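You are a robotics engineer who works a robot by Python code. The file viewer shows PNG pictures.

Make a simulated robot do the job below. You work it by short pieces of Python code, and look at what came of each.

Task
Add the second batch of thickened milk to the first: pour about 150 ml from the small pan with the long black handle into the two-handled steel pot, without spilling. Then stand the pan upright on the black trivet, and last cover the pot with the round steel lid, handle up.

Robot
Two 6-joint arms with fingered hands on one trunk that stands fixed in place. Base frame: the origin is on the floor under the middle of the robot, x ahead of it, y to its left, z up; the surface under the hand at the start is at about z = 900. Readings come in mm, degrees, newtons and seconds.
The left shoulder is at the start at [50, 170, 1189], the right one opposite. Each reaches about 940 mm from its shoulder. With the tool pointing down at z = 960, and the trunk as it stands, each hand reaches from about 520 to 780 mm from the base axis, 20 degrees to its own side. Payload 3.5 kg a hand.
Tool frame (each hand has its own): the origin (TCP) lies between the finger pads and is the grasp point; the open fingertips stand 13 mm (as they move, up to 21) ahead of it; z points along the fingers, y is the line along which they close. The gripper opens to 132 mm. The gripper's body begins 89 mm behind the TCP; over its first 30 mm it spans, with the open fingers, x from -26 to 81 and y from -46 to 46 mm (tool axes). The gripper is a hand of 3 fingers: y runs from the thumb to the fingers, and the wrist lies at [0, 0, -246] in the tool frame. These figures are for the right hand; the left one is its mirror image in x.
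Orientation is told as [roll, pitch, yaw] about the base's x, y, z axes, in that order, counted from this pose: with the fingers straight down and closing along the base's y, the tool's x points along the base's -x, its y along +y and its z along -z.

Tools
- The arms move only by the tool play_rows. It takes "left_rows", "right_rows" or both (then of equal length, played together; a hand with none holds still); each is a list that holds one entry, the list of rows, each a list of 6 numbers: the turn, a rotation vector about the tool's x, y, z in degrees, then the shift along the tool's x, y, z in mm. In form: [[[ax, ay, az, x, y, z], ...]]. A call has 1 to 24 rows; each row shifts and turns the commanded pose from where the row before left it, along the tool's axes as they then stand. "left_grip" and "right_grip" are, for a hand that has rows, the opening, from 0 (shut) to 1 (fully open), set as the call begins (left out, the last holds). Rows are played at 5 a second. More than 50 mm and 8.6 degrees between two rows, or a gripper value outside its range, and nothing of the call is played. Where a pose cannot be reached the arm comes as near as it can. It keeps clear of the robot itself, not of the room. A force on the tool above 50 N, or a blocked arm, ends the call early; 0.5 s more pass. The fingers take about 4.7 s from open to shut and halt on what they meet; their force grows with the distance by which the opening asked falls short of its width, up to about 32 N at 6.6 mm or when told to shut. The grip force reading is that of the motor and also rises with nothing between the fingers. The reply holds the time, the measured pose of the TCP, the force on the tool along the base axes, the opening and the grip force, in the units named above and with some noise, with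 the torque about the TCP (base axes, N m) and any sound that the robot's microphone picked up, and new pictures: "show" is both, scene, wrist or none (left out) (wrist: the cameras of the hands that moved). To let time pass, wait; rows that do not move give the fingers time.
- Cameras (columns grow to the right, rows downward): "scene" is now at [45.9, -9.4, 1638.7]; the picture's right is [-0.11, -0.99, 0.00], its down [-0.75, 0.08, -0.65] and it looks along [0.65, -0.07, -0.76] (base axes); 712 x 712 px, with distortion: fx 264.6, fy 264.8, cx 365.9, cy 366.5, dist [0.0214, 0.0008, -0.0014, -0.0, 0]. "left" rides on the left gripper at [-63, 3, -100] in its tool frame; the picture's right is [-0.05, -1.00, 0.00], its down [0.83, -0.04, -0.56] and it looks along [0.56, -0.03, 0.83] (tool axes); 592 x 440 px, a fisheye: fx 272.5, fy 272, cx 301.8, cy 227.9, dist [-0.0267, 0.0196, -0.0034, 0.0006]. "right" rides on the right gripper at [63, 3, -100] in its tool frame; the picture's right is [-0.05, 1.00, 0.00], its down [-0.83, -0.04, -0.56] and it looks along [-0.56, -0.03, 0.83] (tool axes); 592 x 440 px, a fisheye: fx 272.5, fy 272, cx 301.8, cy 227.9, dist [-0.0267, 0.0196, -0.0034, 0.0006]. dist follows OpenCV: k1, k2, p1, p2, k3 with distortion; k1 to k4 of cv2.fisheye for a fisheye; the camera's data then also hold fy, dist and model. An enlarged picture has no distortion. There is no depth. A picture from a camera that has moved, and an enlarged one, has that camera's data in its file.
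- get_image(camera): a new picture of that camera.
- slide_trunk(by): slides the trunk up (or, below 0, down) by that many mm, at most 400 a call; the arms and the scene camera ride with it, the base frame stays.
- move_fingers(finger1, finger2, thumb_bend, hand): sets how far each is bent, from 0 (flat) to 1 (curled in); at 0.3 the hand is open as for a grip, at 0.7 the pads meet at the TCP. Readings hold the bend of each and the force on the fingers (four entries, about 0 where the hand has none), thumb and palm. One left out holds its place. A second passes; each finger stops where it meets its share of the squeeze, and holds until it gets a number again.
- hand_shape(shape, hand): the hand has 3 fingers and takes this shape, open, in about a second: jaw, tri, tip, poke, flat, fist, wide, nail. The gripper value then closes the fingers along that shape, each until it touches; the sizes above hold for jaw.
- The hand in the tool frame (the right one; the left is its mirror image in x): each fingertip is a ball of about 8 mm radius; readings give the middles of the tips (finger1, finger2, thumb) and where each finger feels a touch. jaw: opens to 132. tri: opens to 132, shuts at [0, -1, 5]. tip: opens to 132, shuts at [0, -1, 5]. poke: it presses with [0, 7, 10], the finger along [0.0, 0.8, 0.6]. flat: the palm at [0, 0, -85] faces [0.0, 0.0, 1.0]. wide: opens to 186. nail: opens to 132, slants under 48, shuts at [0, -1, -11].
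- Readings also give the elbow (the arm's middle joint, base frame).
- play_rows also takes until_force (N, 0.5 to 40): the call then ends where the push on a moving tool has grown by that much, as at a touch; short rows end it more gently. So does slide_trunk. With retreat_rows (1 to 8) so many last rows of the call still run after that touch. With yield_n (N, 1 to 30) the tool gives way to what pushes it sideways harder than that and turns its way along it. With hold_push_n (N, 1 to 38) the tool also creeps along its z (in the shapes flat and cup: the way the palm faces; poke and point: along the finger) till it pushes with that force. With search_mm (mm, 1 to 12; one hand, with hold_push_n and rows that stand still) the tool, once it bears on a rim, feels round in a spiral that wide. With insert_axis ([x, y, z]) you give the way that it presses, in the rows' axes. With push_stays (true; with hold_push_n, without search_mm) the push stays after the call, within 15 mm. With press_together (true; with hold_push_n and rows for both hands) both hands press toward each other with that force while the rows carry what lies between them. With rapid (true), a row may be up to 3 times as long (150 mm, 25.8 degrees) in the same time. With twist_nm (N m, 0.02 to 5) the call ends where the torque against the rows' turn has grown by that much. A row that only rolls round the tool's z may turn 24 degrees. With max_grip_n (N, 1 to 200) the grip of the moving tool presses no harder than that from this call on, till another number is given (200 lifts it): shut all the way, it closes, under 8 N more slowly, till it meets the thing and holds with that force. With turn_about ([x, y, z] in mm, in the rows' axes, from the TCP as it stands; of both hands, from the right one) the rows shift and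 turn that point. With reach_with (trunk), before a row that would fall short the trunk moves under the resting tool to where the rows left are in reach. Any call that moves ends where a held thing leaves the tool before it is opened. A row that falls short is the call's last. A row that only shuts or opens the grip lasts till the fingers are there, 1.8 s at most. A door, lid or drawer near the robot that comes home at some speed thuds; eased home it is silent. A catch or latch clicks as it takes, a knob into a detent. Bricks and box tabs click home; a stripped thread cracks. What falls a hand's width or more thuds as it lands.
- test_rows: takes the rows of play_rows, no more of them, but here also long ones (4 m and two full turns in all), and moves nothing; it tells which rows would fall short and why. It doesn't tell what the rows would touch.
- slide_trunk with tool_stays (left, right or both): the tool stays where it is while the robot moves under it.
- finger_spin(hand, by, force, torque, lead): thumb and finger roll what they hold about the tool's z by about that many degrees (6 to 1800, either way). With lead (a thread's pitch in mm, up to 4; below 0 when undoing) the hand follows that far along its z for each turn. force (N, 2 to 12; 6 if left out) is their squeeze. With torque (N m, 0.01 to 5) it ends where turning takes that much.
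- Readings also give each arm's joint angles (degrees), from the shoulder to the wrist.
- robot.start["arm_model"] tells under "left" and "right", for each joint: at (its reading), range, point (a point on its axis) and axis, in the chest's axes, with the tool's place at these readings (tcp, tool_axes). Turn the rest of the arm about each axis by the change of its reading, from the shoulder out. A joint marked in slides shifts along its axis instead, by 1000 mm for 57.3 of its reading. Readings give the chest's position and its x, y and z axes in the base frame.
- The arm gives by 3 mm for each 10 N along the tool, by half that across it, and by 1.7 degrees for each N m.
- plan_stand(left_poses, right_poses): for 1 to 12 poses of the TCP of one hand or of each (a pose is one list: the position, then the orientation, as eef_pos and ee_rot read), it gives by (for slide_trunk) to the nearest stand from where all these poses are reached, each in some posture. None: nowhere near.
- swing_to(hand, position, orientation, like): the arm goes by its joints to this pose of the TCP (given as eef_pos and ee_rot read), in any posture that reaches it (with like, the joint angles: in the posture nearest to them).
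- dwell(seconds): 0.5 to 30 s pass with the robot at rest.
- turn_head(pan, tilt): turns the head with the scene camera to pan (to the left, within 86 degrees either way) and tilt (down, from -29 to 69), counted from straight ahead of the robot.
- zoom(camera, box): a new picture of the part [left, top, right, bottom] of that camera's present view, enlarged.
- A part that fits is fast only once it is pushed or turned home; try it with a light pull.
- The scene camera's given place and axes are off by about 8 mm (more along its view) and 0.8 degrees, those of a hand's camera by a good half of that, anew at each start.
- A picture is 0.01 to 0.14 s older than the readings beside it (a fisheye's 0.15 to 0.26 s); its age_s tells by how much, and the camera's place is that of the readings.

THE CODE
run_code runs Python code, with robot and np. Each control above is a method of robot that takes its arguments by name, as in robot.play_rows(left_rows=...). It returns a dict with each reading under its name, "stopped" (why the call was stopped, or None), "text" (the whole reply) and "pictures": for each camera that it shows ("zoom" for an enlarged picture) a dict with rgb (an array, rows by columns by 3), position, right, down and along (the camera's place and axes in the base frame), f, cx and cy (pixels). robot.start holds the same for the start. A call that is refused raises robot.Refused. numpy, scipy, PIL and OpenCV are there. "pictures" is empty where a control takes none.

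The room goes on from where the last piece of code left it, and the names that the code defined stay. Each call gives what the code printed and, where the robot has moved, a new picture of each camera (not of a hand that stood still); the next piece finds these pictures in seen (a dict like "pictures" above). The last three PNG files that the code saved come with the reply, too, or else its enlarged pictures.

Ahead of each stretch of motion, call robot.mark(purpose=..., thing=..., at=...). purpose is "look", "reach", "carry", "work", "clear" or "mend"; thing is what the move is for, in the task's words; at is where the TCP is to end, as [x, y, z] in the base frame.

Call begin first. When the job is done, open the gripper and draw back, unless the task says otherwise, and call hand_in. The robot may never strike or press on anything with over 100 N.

Request:
begin()

```text
The code runs in /workdir/runs/start0.
time: 0.0
left_eef_pos: [682.5, 170.1, 1086.8]
left_ee_rot: [0.0, 0.0, 0.0]
left_contact_force: [0.1, 0.1, 0.8]
left_wrist_torque: [-0.02, 0.03, -0.02]
left_grip_width: 131.8
left_grip_force: 0.1
left_shape: jaw
left_bend: [0.3, 0.3, 0.3]
left_finger forces: [0.1, 0.0, 0.0, 0.1, 0.1, 0.0]
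left_fingertips: [[-11.9, 74.1, 5.8], [12.5, 73.9, 5.2], [-0.5, -74.7, 4.4]]
left_joint angles: [0.0, 102.9, 0.0, 13.1, 0.0, -102.8, 90.0]
left_elbow: [586.2, 171.1, 1309.7]
right_eef_pos: [682.7, -169.4, 1078.8]
right_ee_rot: [0.0, 0.0, 0.0]
right_contact_force: [-0.6, 0.1, 0.3]
right_wrist_torque: [-0.02, 0.01, -0.01]
right_grip_width: 131.6
right_grip_force: 0.0
right_shape: jaw
right_bend: [0.3, 0.3, 0.3]
right_finger forces: [0.0, 0.0, 0.0, 0.1, 0.0, 0.0]
right_fingertips: [[12.1, 74.0, 5.0], [-12.6, 73.8, 3.9], [-0.2, -74.9, 4.0]]
right_joint angles: [0.0, 102.3, 0.0, 13.0, 0.0, -102.3, -90.0]
right_elbow: [583.8, -168.5, 1306.4]
trunk travel left (down, up): [-674.0, 36.0]
chest position: [1.8, 0.1, 1188.5]
chest axes: [[1.0, 0.0, -0.0012], [0.0, 1.0, 0.0], [0.0012, 0.0, 1.0]]
head pan, tilt: [-6.4, 49.3]
at 0 s; pictures: scene, right, left
```

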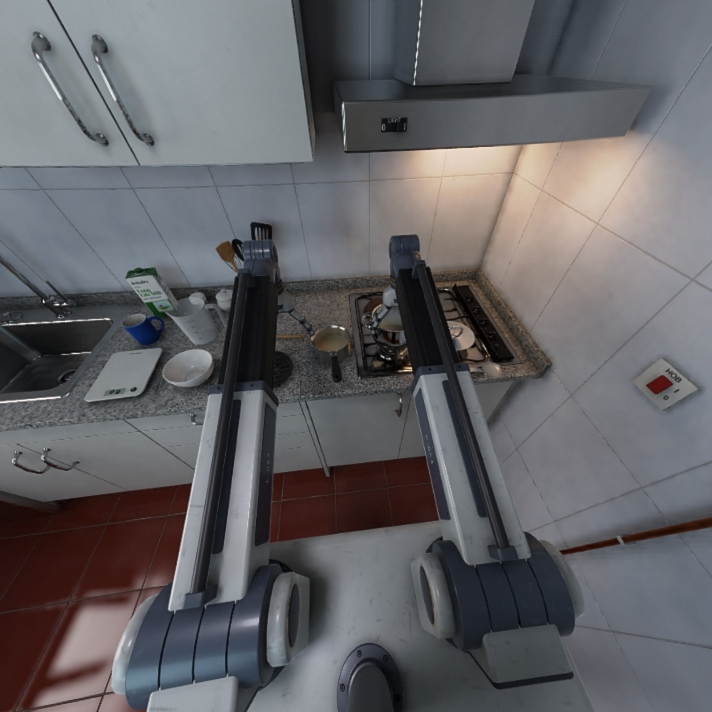

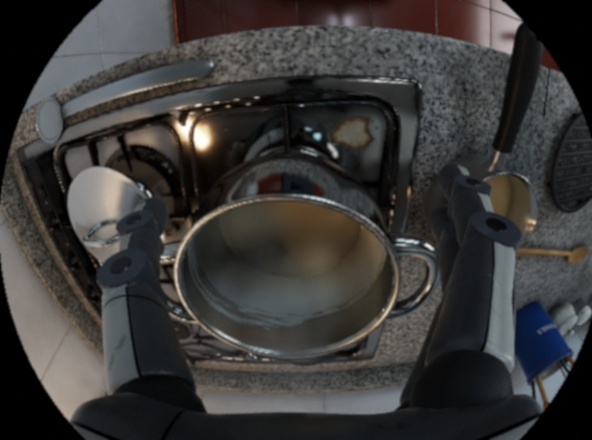

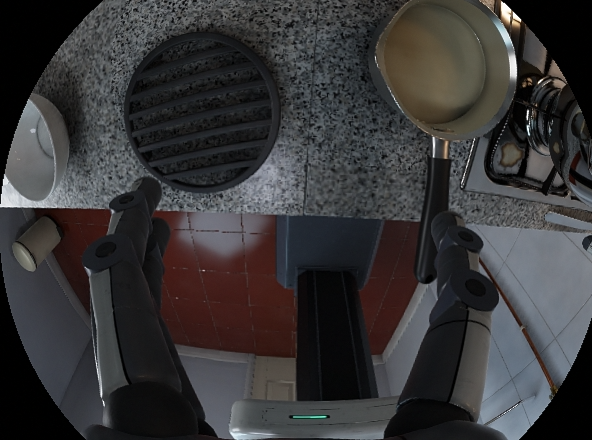

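```python
import numpy as np, cv2
from PIL import Image
print(robot.start.keys())
for k,v in robot.start['pictures'].items():
    print(k,{a:(b if a!='rgb' else b.shape) for a,b in v.items()})
print(robot.start['arm_model'])
z1=robot.zoom(camera='scene',box=[250,270,400,420])
z2=robot.zoom(camera='scene',box=[340,260,520,440])
z3=robot.zoom(camera='scene',box=[290,310,370,390])
for z in (z1,z2,z3):
    print({a:(b if a!='rgb' else b.shape) for a,b in z['pictures']['zoom'].items()})
```

```text
dict_keys(['stopped', 'text', 'time', 'left_eef_pos', 'left_ee_rot', 'left_contact_force', 'left_wrist_torque', 'left_grip_width', 'left_grip_force', 'left_shape', 'left_bend', 'left_finger forces', 'left_fingertips', 'left_joint angles', 'left_elbow', 'right_eef_pos', 'right_ee_rot', 'right_contact_force', 'right_wrist_torque', 'right_grip_width', 'right_grip_force', 'right_shape', 'right_bend', 'right_finger forces', 'right_fingertips', 'right_joint angles', 'right_elbow', 'trunk travel left (down, up)', 'chest position', 'chest axes', 'head pan, tilt', 'pictures', 'arm_model'])
scene {'position': array([  45.9,   -9.4, 1638.7]), 'right': array([-1.116e-01, -9.938e-01,  1.000e-04]), 'down': array([-0.7547,  0.0846, -0.6506]), 'along': array([ 0.6466, -0.0727, -0.7594]), 'f': 264.6, 'cx': 365.9, 'cy': 366.5, 'fy': 264.8, 'dist': array([ 0.0214,  0.0008, -0.0014, -0.    ,  0.    ]), 'model': 'radial', 'age_s': 0.044, 'rgb': (712, 712, 3)}
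right {'position': array([ 620.9, -167.5, 1179.1]), 'right': array([ 5.210e-02,  9.986e-01, -3.000e-04]), 'down': array([ 0.8315, -0.0433,  0.5539]), 'along': array([ 0.5531, -0.0291, -0.8326]), 'f': 272.5, 'cx': 301.8, 'cy': 227.9, 'fy': 272.0, 'dist': array([-0.0267,  0.0196, -0.0034,  0.0006]), 'model': 'fisheye', 'age_s': 0.211, 'rgb': (440, 592, 3)}
left {'position': array([ 745.7,  171.6, 1185.3]), 'right': array([ 5.280e-02, -9.986e-01, -9.000e-04]), 'down': array([-0.8293, -0.0443,  0.557 ]), 'along': array([-0.5562, -0.0286, -0.8306]), 'f': 272.5, 'cx': 301.8, 'cy': 227.9, 'fy': 272.0, 'dist': array([-0.0267,  0.0196, -0.0034,  0.0006]), 'model': 'fisheye', 'age_s': 0.163, 'rgb': (440, 592, 3)}
{'left': {'at': [0.0, 102.87, 0.0, 13.08, -0.01, -102.85, 90.0], 'range': [[-107.0, 107.0], [38.0, 138.0], [0.0, 0.0], [0.0, 16.0], [-164.0, 164.0], [-115.0, 115.0], [-172.0, 172.0]], 'point': [[48.7, 170.0, -129.2], [48.5, 170.0, 0.8], [340.9, 170.0, 68.0], [583.0, 170.0, 123.6], [583.0, 170.0, 123.6], [680.4, 170.0, 146.0], [680.5, 170.0, 81.0]], 'axis': [[-0.0012, 0.0, 1.0], [0.0, -1.0, 0.0], [0.0, 0.0, 0.0], [0.9746, 0.0, 0.224], [-0.9746, 0.0, -0.224], [0.0, -1.0, -0.0001], [-0.0016, -0.0001, 1.0]], 'slides': [False, False, False, True, False, False, False], 'tcp': [680.8, 170.0, -100.3], 'tool_axes': [[-1.0, 0.0, -0.0016], [0.0, 1.0, 0.0001], [0.0016, 0.0001, -1.0]]}, 'right': {'at': [0.0, 102.27, 0.0, 12.97, 0.0, -102.25, -90.0], 'range': [[-107.0, 107.0], [38.0, 138.0], [0.0, 0.0], [0.0, 16.0], [-164.0, 164.0], [-115.0, 115.0], [-172.0, 172.0]], 'point': [[48.7, -170.0, -129.2], [48.5, -170.0, 0.8], [341.6, -170.0, 64.9], [582.4, -170.0, 117.6], [582.4, -170.0, 117.6], [680.1, -170.0, 138.9], [680.2, -170.0, 73.9]], 'axis': [[0.0012, 0.0, -1.0], [0.0, -1.0, 0.0],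 [0.0, 0.0, 0.0], [0.9769, 0.0, 0.2137], [0.9769, 0.0, 0.2137], [-0.0001, -1.0, 0.0], [0.0015, 0.0, -1.0]], 'slides': [False, False, False, True, False, False, False], 'tcp': [680.4, -170.0, -107.4], 'tool_axes': [[-1.0, 0.0001, -0.0015], [0.0001, 1.0, 0.0], [0.0015, 0.0, -1.0]]}}
{'position': array([  45.9,   -9.4, 1638.7]), 'right': array([-1.116e-01, -9.938e-01,  1.000e-04]), 'down': array([-0.7547,  0.0846, -0.6506]), 'along': array([ 0.6466, -0.0727, -0.7594]), 'f': 1260.3, 'cx': 549.5, 'cy': 457.2, 'age_s': 0.044, 'rgb': (712, 712, 3)}
{'position': array([  45.9,   -9.4, 1638.7]), 'right': array([-1.116e-01, -9.938e-01,  1.000e-04]), 'down': array([-0.7547,  0.0846, -0.6506]), 'along': array([ 0.6466, -0.0727, -0.7594]), 'f': 1051.2, 'cx': 103.5, 'cy': 420.4, 'age_s': 0.044, 'rgb': (712, 712, 3)}
{'position': array([  45.9,   -9.4, 1638.7]), 'right': array([-1.116e-01, -9.938e-01,  1.000e-04]), 'down': array([-0.7547,  0.0846, -0.6506]), 'along': array([ 0.6466, -0.0727, -0.7594]), 'f': 2357.5, 'cx': 675.1, 'cy': 502.6, 'age_s': 0.044, 'rgb': (712, 712, 3)}
at 0 s; pictures: 002_zoom.png, 003_zoom.png, 004_zoom.png
```

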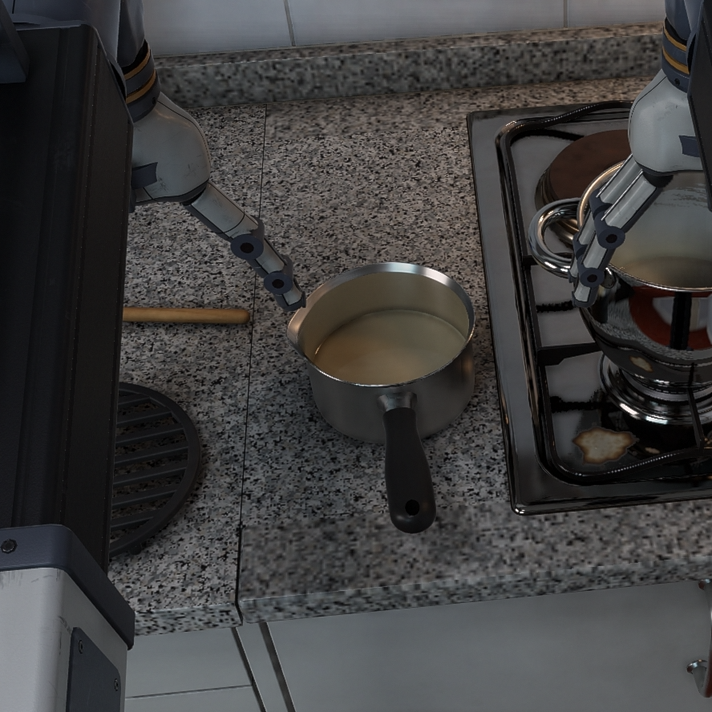

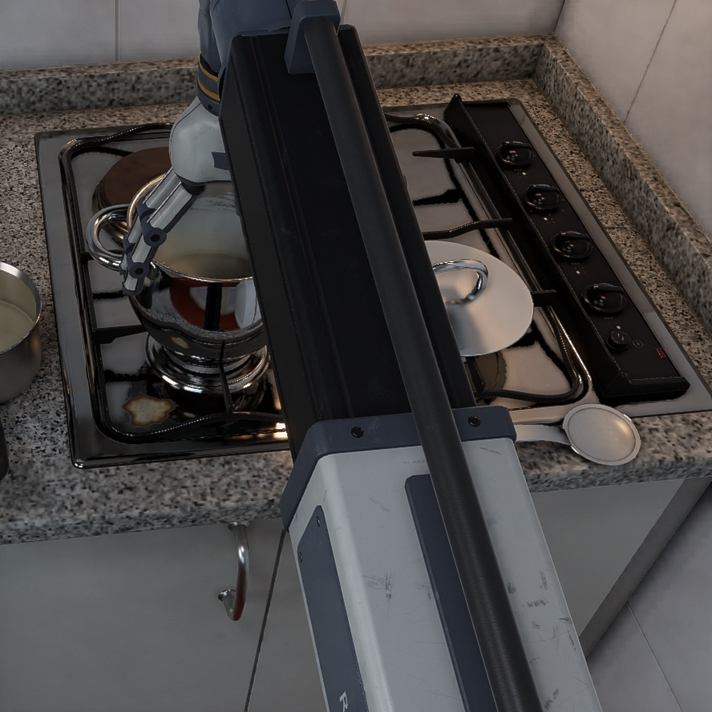

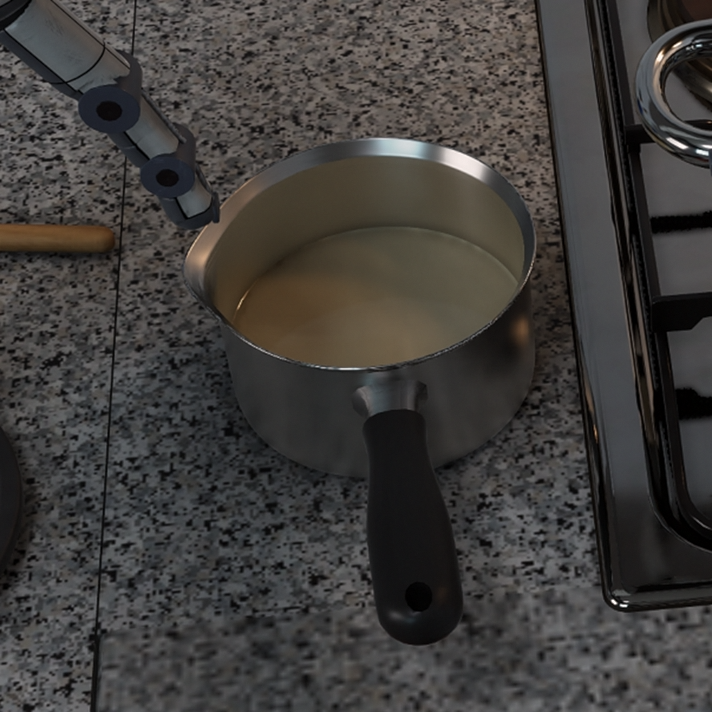

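```python
Z={'s1':z1['pictures']['zoom'],'s2':z2['pictures']['zoom'],'s3':z3['pictures']['zoom']}
Z['l1']=robot.zoom(camera='left',box=[330,0,590,300])['pictures']['zoom']
Z['r1']=robot.zoom(camera='right',box=[400,10,590,280])['pictures']['zoom']
Z['r2']=robot.zoom(camera='right',box=[130,120,460,400])['pictures']['zoom']
for k in ['l1','r1','r2']:
    print(k,{a:(b if a!='rgb' else b.shape) for a,b in Z[k].items()})
```

```text
l1 {'position': array([ 745.7,  171.6, 1185.3]), 'right': array([ 5.280e-02, -9.986e-01, -9.000e-04]), 'down': array([-0.8293, -0.0443,  0.557 ]), 'along': array([-0.5562, -0.0286, -0.8306]), 'f': 225.8, 'cx': 107.6, 'cy': 484.1, 'age_s': 0.163, 'rgb': (592, 592, 3)}
r1 {'position': array([ 620.9, -167.5, 1179.1]), 'right': array([ 5.210e-02,  9.986e-01, -3.000e-04]), 'down': array([ 0.8315, -0.0433,  0.5539]), 'along': array([ 0.5531, -0.0291, -0.8326]), 'f': 238.6, 'cx': 80.2, 'cy': 511.5, 'age_s': 0.211, 'rgb': (592, 592, 3)}
r2 {'position': array([ 620.9, -167.5, 1179.1]), 'right': array([ 5.210e-02,  9.986e-01, -3.000e-04]), 'down': array([ 0.8315, -0.0433,  0.5539]), 'along': array([ 0.5531, -0.0291, -0.8326]), 'f': 350.0, 'cx': 312.8, 'cy': 226.0, 'age_s': 0.211, 'rgb': (592, 592, 3)}
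at 0 s; pictures: 005_zoom.png, 006_zoom.png, 007_zoom.png
```

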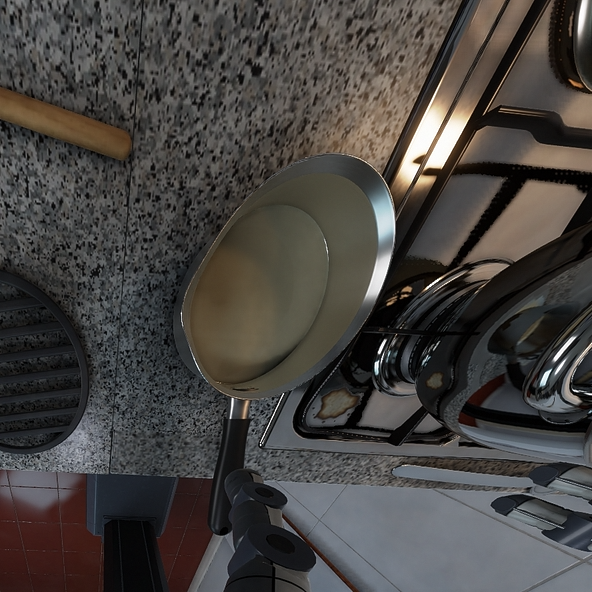

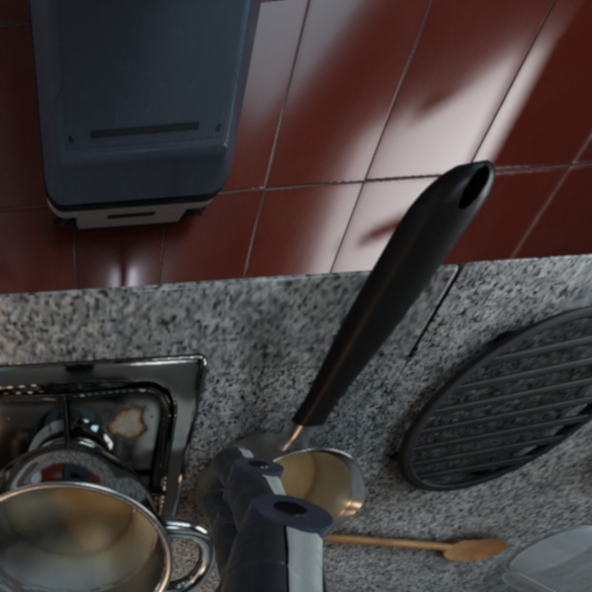

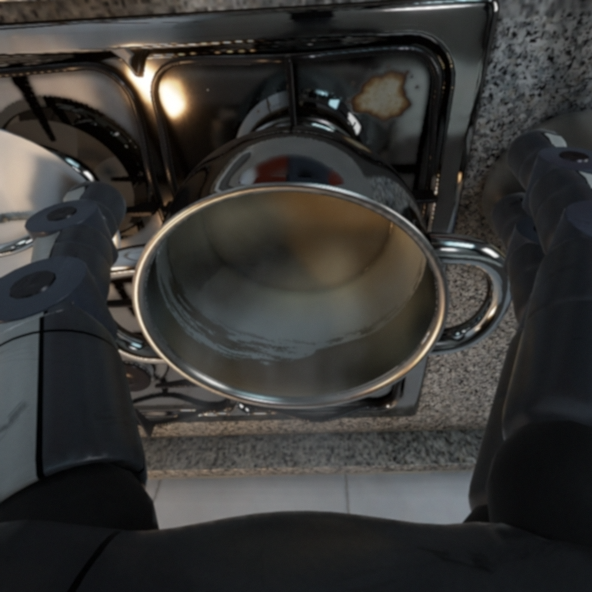

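```python
from scipy.optimize import least_squares
from scipy.spatial.transform import Rotation as Rot
def Rcam(p): return np.array([p['right'],p['down'],p['along']],float)
def ray(p,u,v):
    m=p.get('model')
    K=np.array([[p['f'],0,p['cx']],[0,p.get('fy',p['f']),p['cy']],[0,0,1.]])
    pt=np.array([[[u,v]]],float)
    if m=='fisheye':
        # own inversion
        x=(u-p['cx'])/p['f'];y=(v-p['cy'])/p['fy'];td=np.hypot(x,y);k=p['dist'];t=td
        for _ in range(20):
            t=t-(t*(1+k[0]*t**2+k[1]*t**4+k[2]*t**6+k[3]*t**8)-td)/(1+3*k[0]*t**2+5*k[1]*t**4+7*k[2]*t**6+9*k[3]*t**8)
        d=np.array([x/td*np.sin(t),y/td*np.sin(t),np.cos(t)])
    elif m=='radial':
        x,y=cv2.undistortPoints(pt,K,np.array(p['dist'],float))[0,0]; d=np.array([x,y,1])
    else:
        d=np.array([(u-p['cx'])/p['f'],(v-p['cy'])/p['f'],1])
    d=Rcam(p).T@d
    return np.array(p['position'],float),d/np.linalg.norm(d)
def proj(p,X):
    X=np.atleast_2d(X).astype(float)
    c=(X-p['position'])@Rcam(p).T
    m=p.get('model')
    if m=='fisheye':
        r=np.hypot(c[:,0],c[:,1])+1e-12;t=np.arctan2(r,c[:,2]);k=p['dist']
        td=t*(1+k[0]*t**2+k[1]*t**4+k[2]*t**6+k[3]*t**8)
        return np.c_[p['cx']+p['f']*td*c[:,0]/r,p['cy']+p['fy']*td*c[:,1]/r]
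    if m=='radial':
        K=np.array([[p['f'],0,p['cx']],[0,p['fy'],p['cy']],[0,0,1.]])
        return cv2.projectPoints(c,np.zeros(3),np.zeros(3),K,np.array(p['dist'],float))[0][:,0]
    return np.c_[p['cx']+p['f']*c[:,0]/c[:,2],p['cy']+p['f']*c[:,1]/c[:,2]]
def onz(p,u,v,z):
    o,d=ray(p,u,v); return o+d*(z-o[2])/d[2]
def tri(*obs):
    A=np.zeros((3,3));b=np.zeros(3);rs=[]
    for p,u,v in obs:
        o,d=ray(p,u,v);M=np.eye(3)-np.outer(d,d);A+=M;b+=M@o;rs.append((o,M))
    X=np.linalg.solve(A,b)
    return X.round(1),[round(float(np.linalg.norm(M@(X-o))),1) for o,M in rs]
S0=robot.start['pictures']
print('hole',tri((Z['s3'],419,597),(Z['r1'],474,187)))
print('junction',tri((Z['s3'],394,420),(Z['r1'],310,421),(Z['l1'],238,419)))
print('spoon end',tri((Z['s3'],117,240),(Z['l1'],131,146)))
print('hob corner',tri((Z['s3'],612,608),(Z['l1'],260,446),(Z['r1'],205,355)))
print('stain',tri((Z['s1'],604,444),(Z['l1'],338,404),(Z['r2'],383,95)))
print('seam front',tri((Z['s1'],240,597),(Z['l1'],110,473),(Z['r1'],462,263)))
def save(name,p,box=None,s=2,pts=None):
    im=p['rgb'].copy()
    if box is None: box=[0,0,im.shape[1],im.shape[0]]
    im=cv2.resize(im[box[1]:box[3],box[0]:box[2]],None,fx=s,fy=s,interpolation=cv2.INTER_CUBIC)
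    if pts is not None:
        for i,P in enumerate(pts):
            col=[(255,0,0),(0,255,0),(0,128,255),(255,255,0),(255,0,255),(0,255,255)][i%6]
            for u,v in proj(p,P):
                cv2.circle(im,(int(round((u+.5-box[0])*s-.5)),int(round((v+.5-box[1])*s-.5))),1,col,-1)
    Image.fromarray(im).save(name)
Z['l2']=robot.zoom(camera='left',box=[360,0,530,170])['pictures']['zoom']
Z['l3']=robot.zoom(camera='left',box=[350,120,520,290])['pictures']['zoom']
Z['l4']=robot.zoom(camera='left',box=[110,20,290,200])['pictures']['zoom']
```

```text
hole (array([562.9,  23.9, 995.5]), [2.4, 2.4])
junction (array([680.8,  32.9, 957.3]), [2.6, 1.6, 2.5])
spoon end (array([868.2, 158.5, 891.7]), [1.6, 1.6])
hob corner (array([627.4, -46.5, 896.2]), [3.0, 1.1, 2.8])
stain (array([ 687.7, -120. ,  896.3]), [4.4, 1.5, 3.8])
seam front (array([573.7, 155.9, 896. ]), [3.8, 3.5, 1.3])
at 0 s; pictures: 008_zoom.png, 009_zoom.png, 010_zoom.png
```

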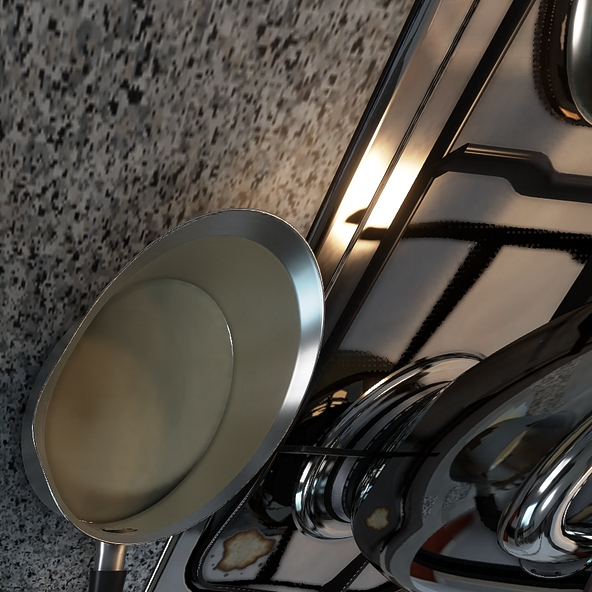

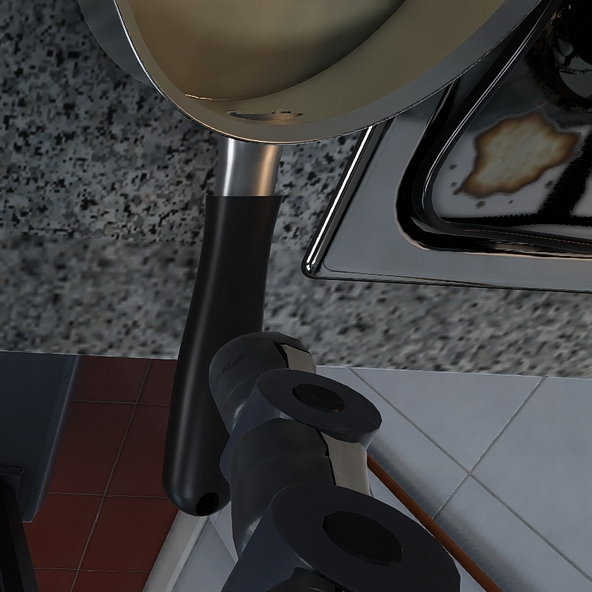

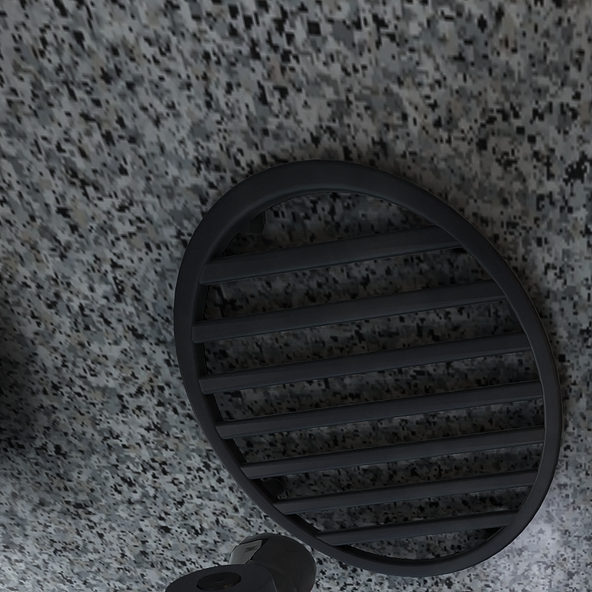

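```python
def fitcirc(obs,x0,fixz=None,fixr=None,fixxy=None):
    def unpack(q):
        c=np.array(q[:3]);r=q[3]
        if fixz is not None:c[2]=fixz
        if fixr is not None:r=fixr
        if fixxy is not None:c[:2]=fixxy
        return c,r
    def res(q):
        c,r=unpack(q);out=[]
        for p,pts in obs:
            for u,v in pts:
                X=onz(p,u,v,c[2]);out.append(np.linalg.norm(X[:2]-c[:2])-r)
        return np.array(out)
    s=least_squares(res,x0);c,r=unpack(s.x)
    return c.round(1),round(r,1),round(float(np.sqrt(np.mean(s.fun**2))),2)
def circ(c,r,n=90):
    t=np.linspace(0,2*np.pi,n,endpoint=False);return np.c_[c[0]+r*np.cos(t),c[1]+r*np.sin(t),np.full(n,c[2])]
rim_s3=[(390,138),(330,145),(270,168),(450,148),(500,177),(530,215),(536,250),(520,293),(480,331),(420,360),(350,369),(290,361),(245,340)]
rim_l2=[(240,208),(200,217),(150,246),(100,296),(280,219),(312,250),(325,300),(313,370),(280,438),(230,497),(170,535),(120,544),(80,530)]
print('rim',fitcirc([(Z['s3'],rim_s3),(Z['l2'],rim_l2)],[770,40,970,70]))
for z in (960,970,980):
    print(z,fitcirc([(Z['s3'],rim_s3)],[770,40,970,70],fixz=z),fitcirc([(Z['l2'],rim_l2)],[770,40,970,70],fixz=z))
liq_s3=[(385,226),(330,234),(280,257),(246,291),(238,310),(440,232),(490,254),(517,280)]
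liq_l2=[(165,278),(130,286),(200,288),(225,318),(234,355),(226,410),(200,463),(160,503),(110,522)]
print('liq',fitcirc([(Z['s3'],liq_s3),(Z['l2'],liq_l2)],[770,40,930,60]))
base_s3=[(240,420),(275,452),(320,471),(360,477),(440,467),(480,445),(515,412)]
pot_r2=[(290,184),(230,191),(175,218),(143,255),(133,295),(145,340),(185,377),(240,402),(300,410),(360,399),(415,368),(443,325),(446,285),(425,240),(385,208),(340,190)]
pot_s1=[(576,212),(584,186),(603,170),(620,162),(620,277),(660,287),(700,291)]
print('pot',fitcirc([(Z['r2'],pot_r2),(Z['s1'],pot_s1)],[770,-170,1030,80]))
for z in (1020,1040,1050,1060):
    print(z,fitcirc([(Z['r2'],pot_r2)],[770,-170,970,70],fixz=z),fitcirc([(Z['s1'],pot_s1)],[770,-170,970,70],fixz=z))
tr_l4=[(320,159),(260,172),(205,218),(178,280),(176,340),(200,420),(245,490),(350,562),(420,577),(490,558),(545,500),(563,420),(545,330),(500,255),(440,198),(380,169)]
for z in (900,905,910,915): print('trivet',fitcirc([(Z['l4'],tr_l4)],[700,250,905,80],fixz=z))
tr_s1=[(122,382),(160,391),(188,414),(203,450),(196,490),(170,525),(140,547),(112,558)]
print('trivet',fitcirc([(Z['l4'],tr_l4),(Z['s1'],tr_s1)],[700,250,905,80]))
Z['s4']=robot.zoom(camera='scene',box=[360,295,420,355])['pictures']['zoom']
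Z['s5']=robot.zoom(camera='scene',box=[430,305,490,365])['pictures']['zoom']
Z['r3']=robot.zoom(camera='right',box=[55,150,185,280])['pictures']['zoom']
```

```text
rim (array([771.5,  37.8, 964.7]), np.float64(69.5), 0.78)
960 (array([776.8,  37.3, 960. ]), np.float64(69.6), 0.47) (array([771.6,  36.1, 960. ]), np.float64(71.4), 0.47)
970 (array([766.1,  36.6, 970. ]), np.float64(68.6), 0.46) (array([770.4,  42.1, 970. ]), np.float64(68.2), 0.45)
980 (array([755.3,  35.9, 980. ]), np.float64(67.6), 0.45) (array([769.3,  48.1, 980. ]), np.float64(65.1), 0.43)
liq (array([771. ,  37.2, 918.4]), np.float64(64.4), 0.9)
pot (array([ 760.2, -186.2, 1057.5]), np.float64(79.1), 1.69)
1020 (array([ 805. , -191.5, 1020. ]), np.float64(103.8), 1.2) (array([ 803.7, -198.6, 1020. ]), np.float64(84.6), 1.05)
1040 (array([ 781.9, -188.4, 1040. ]), np.float64(90.7), 1.05) (array([ 779.2, -192.5, 1040. ]), np.float64(81.8), 1.02)
1050 (array([ 770.3, -186.9, 1050. ]), np.float64(84.2), 0.98) (array([ 766.9, -189.4, 1050. ]), np.float64(80.5), 1.0)
1060 (array([ 758.7, -185.4, 1060. ]), np.float64(77.7), 0.9) (array([ 754.7, -186.3, 1060. ]), np.float64(79.1), 0.98)
trivet (array([694.6, 286.1, 900. ]), np.float64(95.6), 0.4)
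trivet (array([695.5, 284.1, 905. ]), np.float64(93.9), 0.4)
trivet (array([696.4, 282.1, 910. ]), np.float64(92.3), 0.39)
trivet (array([697.3, 280.1, 915. ]), np.float64(90.6), 0.38)
trivet (array([695.6, 282. , 905.3]), np.float64(95.0), 2.15)
at 0 s; pictures: 011_zoom.png, 012_zoom.png, 013_zoom.png
```

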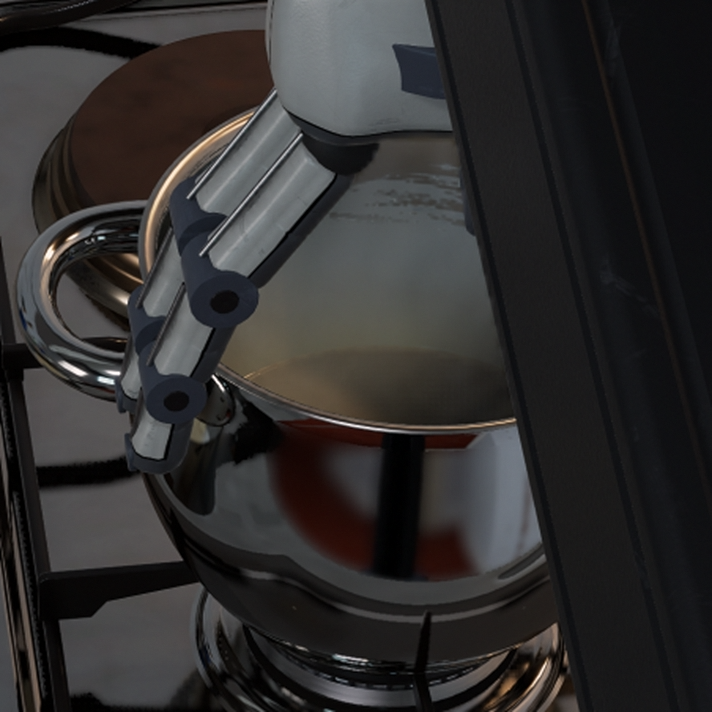

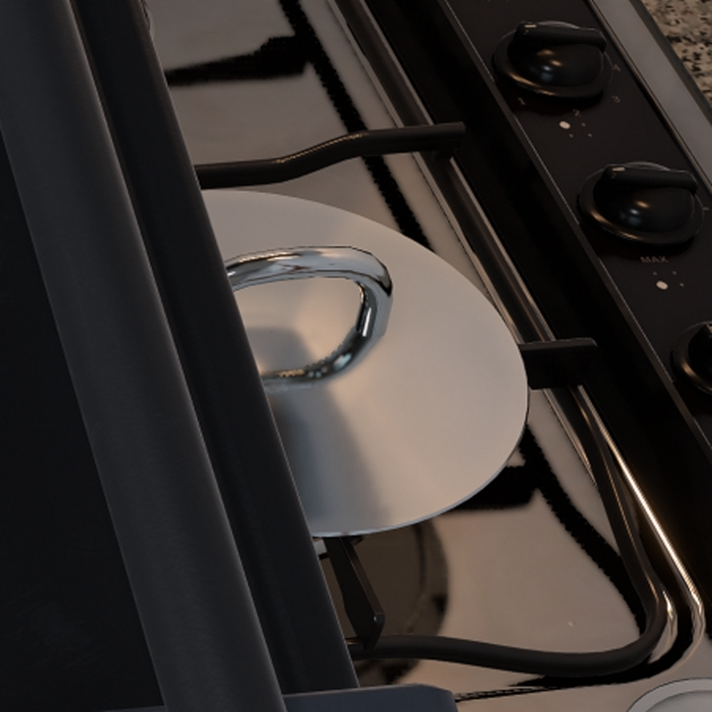

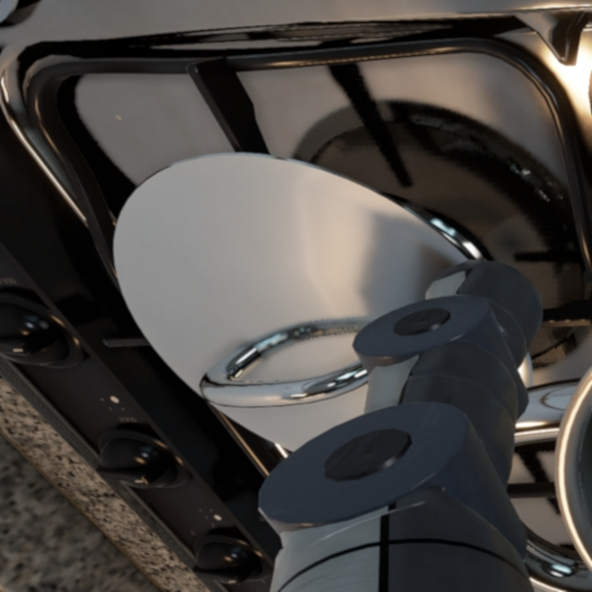

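```python
lid_s5=[(205,190),(260,193),(330,207),(400,233),(460,273),(505,325),(527,385),(518,445),(480,490),(420,522),(350,536),(315,537)]
lid_r3=[(230,152),(180,163),(135,192),(113,245),(122,295),(155,350),(195,392),(290,159),(350,180),(410,212),(460,252)]
print('lid',fitcirc([(Z['s5'],lid_s5),(Z['r3'],lid_r3)],[740,-400,940,80]))
for z in (930,940,950): print(fitcirc([(Z['s5'],lid_s5)],[740,-400,940,80],fixz=z),fitcirc([(Z['r3'],lid_r3)],[740,-400,940,80],fixz=z))
print('lid handle right end',tri((Z['s5'],380,285),(Z['r3'],212,388)))
print('pan base',fitcirc([(Z['s3'],base_s3)],[770,40,895,65],fixxy=[771.7,37]))
print('spout tip',onz(Z['s3'],183,268,964.7))
# hood, wall
print('wall base', onz(Z['s1'],400,90,893), onz(Z['s2'],560,110,893), onz(Z['s2'],690,300,893))
Z['lf1']=robot.zoom(camera='left',box=[60,160,230,440])['pictures']['zoom']
Z['lf2']=robot.zoom(camera='left',box=[370,190,540,440])['pictures']['zoom']
Z['s6']=robot.zoom(camera='scene',box=[265,275,330,340])['pictures']['zoom']
```

```text
lid (array([ 771.8, -427.6,  931.4]), np.float64(85.5), 1.25)
(array([ 773.4, -432.1,  930. ]), np.float64(83.7), 0.35) (array([ 771.8, -428.3,  930. ]), np.float64(85.8), 0.63)
(array([ 763.2, -426.1,  940. ]), np.float64(82.5), 0.34) (array([ 765.7, -417.9,  940. ]), np.float64(82.4), 0.6)
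(array([ 752.9, -420.1,  950. ]), np.float64(81.3), 0.34) (array([ 759.7, -407.4,  950. ]), np.float64(78.9), 0.58)
lid handle right end (array([ 773.8, -463.3,  957.8]), [0.9, 0.9])
pan base (array([771.7,  37. , 898. ]), np.float64(67.3), 0.69)
spout tip [768.72096133 113.16488615 964.7       ]
wall base [1197.09481705   17.47578632  893.        ] [1125.16382286 -705.15533173  893.        ] [ 776.29840257 -702.87377501  893.        ]
at 0 s; pictures: 014_zoom.png, 015_zoom.png, 016_zoom.png
```

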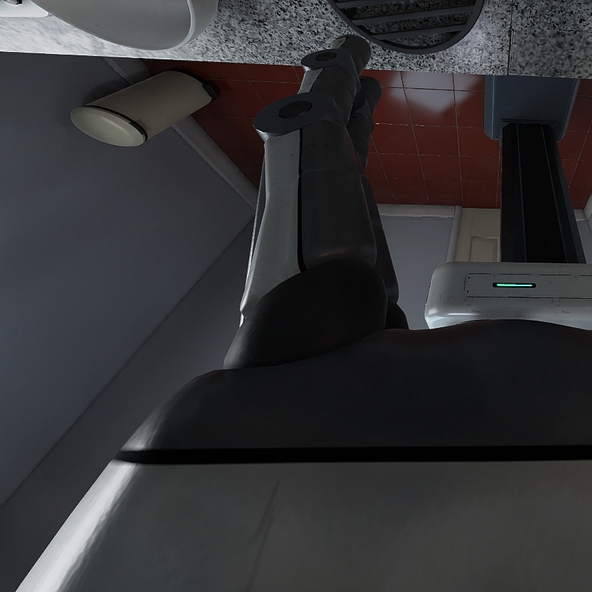

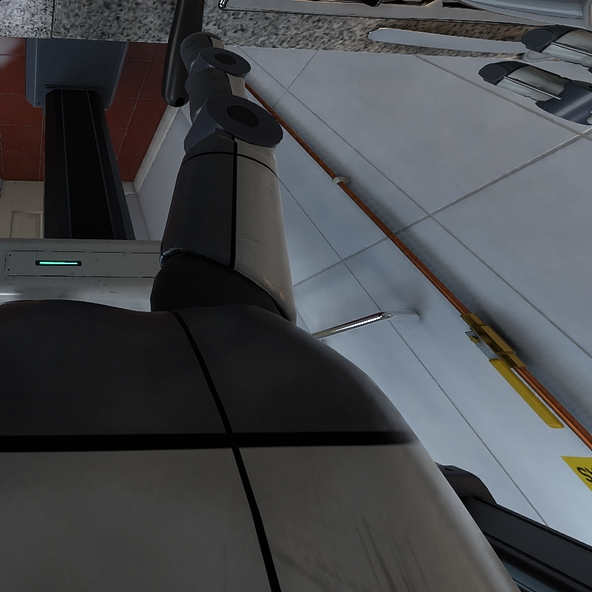

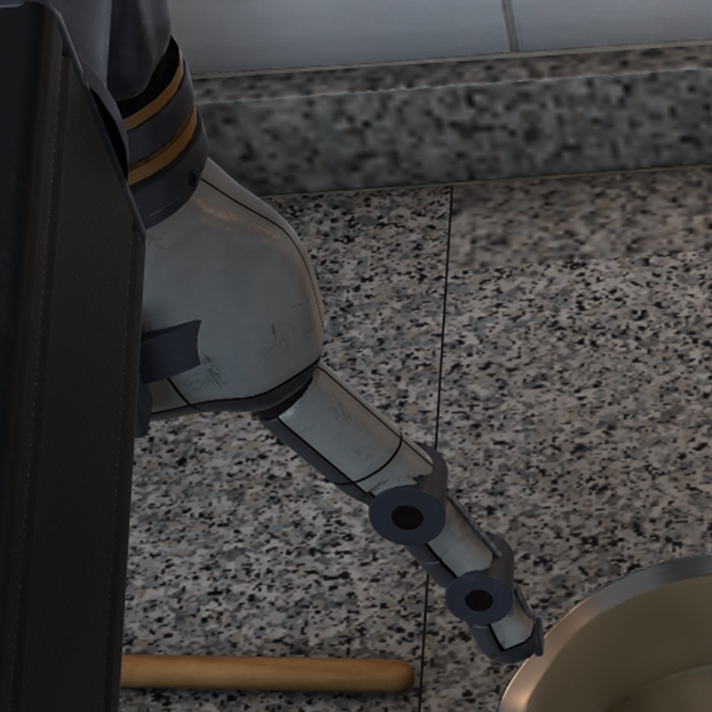

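```python
R0=np.diag([-1.,1,-1])
def Rtool(rpy): return Rot.from_euler('xyz',rpy,degrees=True).as_matrix()@R0
def rpy(R): return Rot.from_matrix(R@R0.T).as_euler('xyz',degrees=True)
def onplane(p,u,v,P0,n):
    o,d=ray(p,u,v);n=np.array(n,float);return o+d*((np.array(P0)-o)@n)/(d@n)
pL=np.array(robot.start['left_eef_pos'])
for nm,p,uv,xt in [('j1 scene',Z['s6'],(407,516),11),('j2 scene',Z['s6'],(479,600),10),('j1 left',Z['lf2'],(241,116),-11),('j2 left',Z['lf2'],(226,59),-10),('f j1',Z['lf1'],(294,110),-23),('f j2',Z['lf1'],(325,57),-22)]:
    X=onplane(p,*uv,pL+R0@[xt,0,0],[1,0,0]);print(nm,(R0.T@(X-pL)).round(1))
# handle silhouettes
def bright(p,box,s,name,g=0.5):
    im=(255*(p['rgb'].astype(float)/255)**g).astype(np.uint8)
    q=dict(p);q['rgb']=im;save(name,q,box,s)
Z['r4']=robot.zoom(camera='right',box=[470,15,570,175])['pictures']['zoom']
bright(Z['s3'],[280,360,560,660],3,'a.png');bright(Z['l3'],[120,120,340,530],2,'b.png');bright(Z['r4'],None,1.5,'c.png')
```

```text
j1 scene [ 11.  -60.7 -42.3]
j2 scene [ 10.  -74.6 -10.1]
j1 left [-11.  -55.1 -49.9]
j2 left [-10.  -68.8 -20.3]
f j1 [-23.   51.9 -53.4]
f j2 [-22.   63.2 -23.8]
at 0 s; pictures: a.png, b.png, c.png
```

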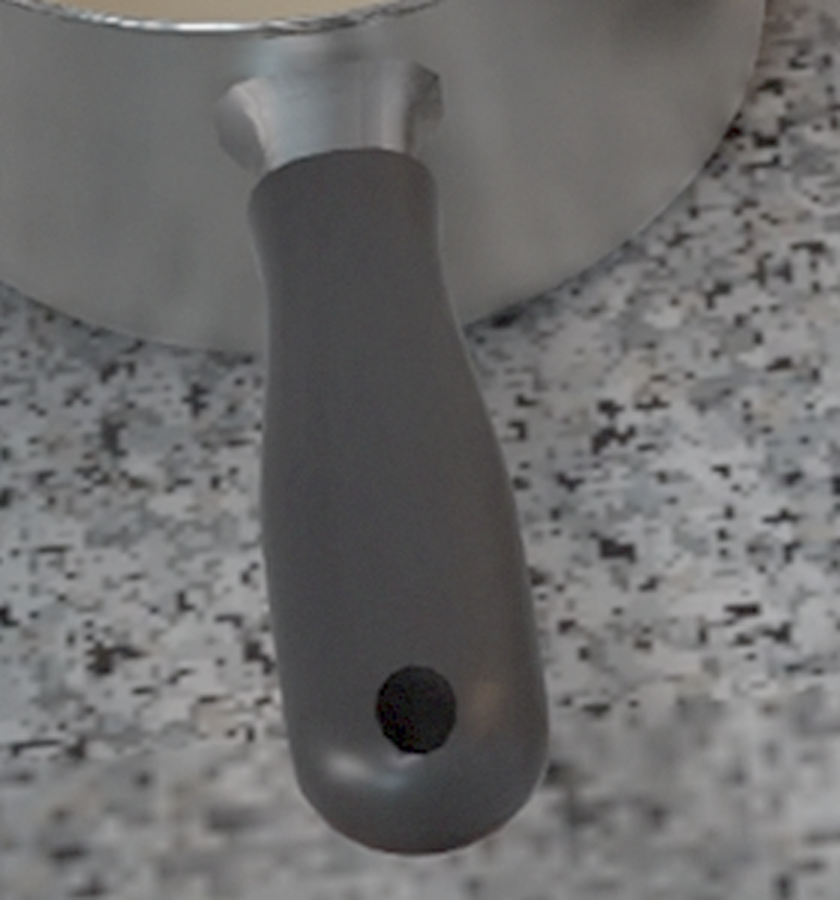

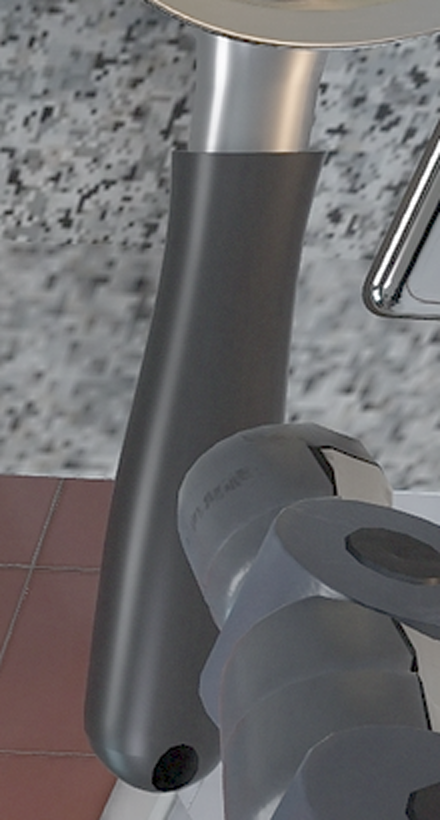

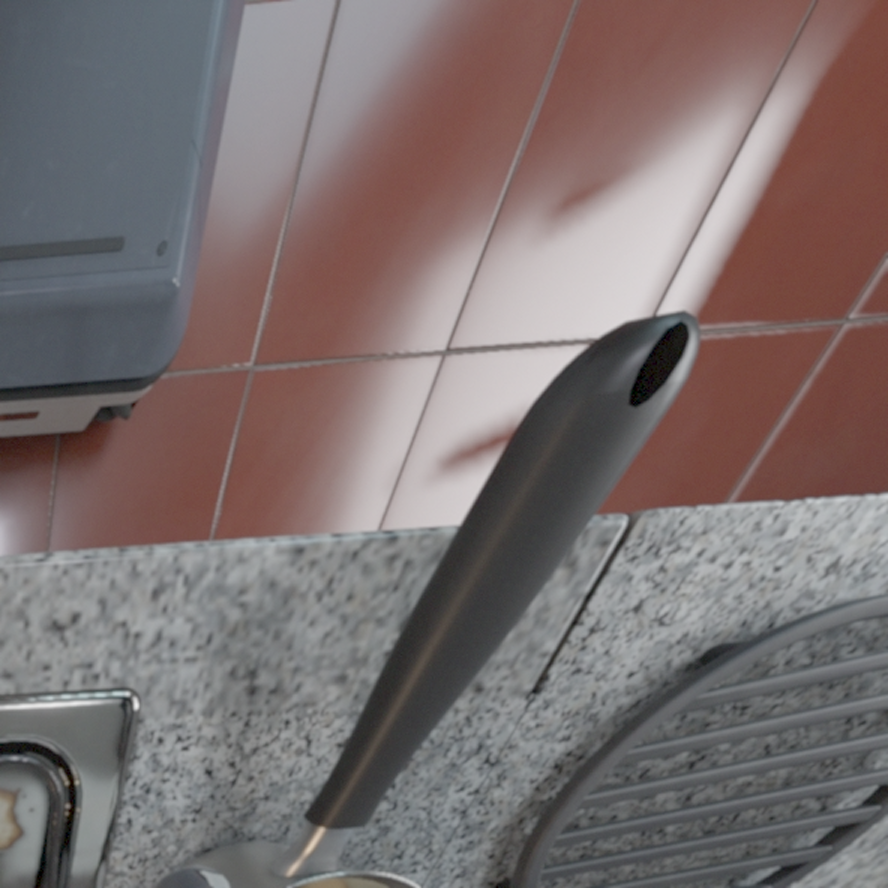

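```python
from scipy.spatial.transform import Slerp
from scipy.interpolate import CubicSpline, PchipInterpolator
def Rz(a): return Rot.from_euler('z',a,degrees=True).as_matrix()
def Ry(a): return Rot.from_euler('y',a,degrees=True).as_matrix()
def Rx(a): return Rot.from_euler('x',a,degrees=True).as_matrix()
CMD={h:(np.array(robot.start[h+'_eef_pos'],float),Rtool(robot.start[h+'_ee_rot'])) for h in ('left','right')}
def torows(start,poses):
    p,R=start;rows=[]
    for q,Q in poses:
        rows.append([float(a) for a in np.r_[Rot.from_matrix(R.T@Q).as_rotvec(degrees=True),R.T@(q-p)]]);p,R=q,Q
    return rows
def ease(t): return t*t*(3-2*t)
def bez(P,s):
    P=[np.array(p,float) for p in P]
    while len(P)>1:P=[(1-s)*a+s*b for a,b in zip(P[:-1],P[1:])]
    return P[0]
def path(start,end,n,ctrl=(),rs=(0,1)):
    sl=Slerp([0,1],Rot.from_matrix([start[1],end[1]]));out=[]
    for i in range(1,n+1):
        t=i/n;s=ease(t);sr=ease(float(np.clip((t-rs[0])/(rs[1]-rs[0]),0,1)))
        out.append((bez([start[0],*ctrl,end[0]],s),sl(sr).as_matrix()))
    return out
def brief(r,hands=('left','right')):
    print('t',r['time'],'stopped',r['stopped'])
    for h in hands:
        print(h,{k[len(h)+1:]:(np.array(v).tolist()) for k,v in r.items() if k.startswith(h+'_')})
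    for l in r['text'].split('\n'):
        if not l.startswith(('left_','right_','time','chest axes','head pan')): print('  |',l)
LAST=robot.start
def play(left=None,right=None,**kw):
    global LAST
    a={}
    if left is not None:a['left_rows']=[torows(CMD['left'],left)]
    if right is not None:a['right_rows']=[torows(CMD['right'],right)]
    r=robot.play_rows(**a,**kw);LAST=r
    for h,ps in (('left',left),('right',right)):
        if ps is not None:
            CMD[h]=ps[-1] if not r['stopped'] else (np.array(r[h+'_eef_pos'],float),Rtool(r[h+'_ee_rot']))
    return r
def test(left=None,right=None,sl=None,sr=None):
    a={}
    if left is not None:a['left_rows']=[torows(sl or CMD['left'],left)]
    if right is not None:a['right_rows']=[torows(sr or CMD['right'],right)]
    for k,v in a.items():
        v=np.array(v[0]);print(k,'max turn',np.linalg.norm(v[:,:3],axis=1).max().round(1),'max shift',np.linalg.norm(v[:,3:],axis=1).max().round(1))
    print(robot.test_rows(**a)['text'])
print('hole',tri((Z['s3'],418.7,596.5),(Z['l3'],207.3,503.3),(Z['r4'],440,242)))
preL=(np.array([655,30,1030.]),Rtool([0,-50,3.8]))
hovR=(np.array([715,-455,1090.]),Ry(-22)@Rtool([0,0,-90]))
pl=path(CMD['left'],preL,18,ctrl=[(672,70,1090)])
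pr=path(CMD['right'],hovR,18,ctrl=[(675,-180,1170),(690,-400,1160)])
test(pl,pr)
# clearance of right fingertips over pot
for q,Q in pr:
    tips=q+np.array([[12,74,5],[-12,74,5],[0,-75,4]])@Q.T
    print(q.round(0),(tips[:,2].min()-8).round(0),np.linalg.norm(tips[:,:2]-[760,-186],axis=1).round(0))
# extra start-pose pictures for calibration
for i,b in enumerate([[40,0,240,200],[200,0,400,200],[160,180,300,320]]): Z['la%d'%i]=robot.zoom(camera='left',box=b)['pictures']['zoom']
for i,b in enumerate([[200,0,380,140],[380,30,520,170],[320,270,450,400]]): Z['ra%d'%i]=robot.zoom(camera='right',box=b)['pictures']['zoom']
```

```text
hole (array([562. ,  24.7, 996. ]), [2.7, 1.9, 2.6])
left_rows max turn 4.2 max shift 13.1
right_rows max turn 7.6 max shift 31.9
every row is in reach
left fingertips at the last pose, as now bent (base frame): [[662.0, 105.0, 1037.0], [646.0, 103.0, 1018.0], [663.0, -45.0, 1028.0]]
right fingertips at the last pose, as now bent (base frame): [[785.0, -444.0, 1115.0], [785.0, -468.0, 1115.0], [646.0, -456.0, 1060.0]]
[ 682. -170. 1081.] 1068.0 [127. 111.  98.]
[ 682. -171. 1088.] 1075.0 [124. 108. 102.]
[ 681. -175. 1097.] 1084.0 [119. 101. 108.]
[ 681. -183. 1109.] 1093.0 [109.  91. 117.]
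[ 681. -195. 1120.] 1103.0 [ 95.  74. 129.]
[ 681. -213. 1130.] 1111.0 [ 76.  53. 144.]
[ 682. -237. 1138.] 1117.0 [ 55.  31. 162.]
[ 684. -265. 1143.] 1119.0 [ 43.  35. 183.]
[ 687. -296. 1145.] 1119.0 [ 57.  67. 204.]
[ 690. -327. 1143.] 1115.0 [ 89. 106. 225.]
[ 694. -358. 1139.] 1108.0 [124. 145. 245.]
[ 698. -385. 1132.] 1098.0 [159. 181. 261.]
[ 702. -409. 1123.] 1088.0 [190. 213. 274.]
[ 706. -427. 1114.] 1077.0 [215. 239. 283.]
[ 710. -440. 1105.] 1066.0 [234. 258. 288.]
[ 712. -449. 1097.] 1058.0 [248. 272. 291.]
[ 714. -453. 1092.] 1052.0 [256. 280. 292.]
[ 715. -455. 1090.] 1050.0 [258. 282. 292.]
at 0 s; pictures: scene, 022_zoom.png, 023_zoom.png, 024_zoom.png
```

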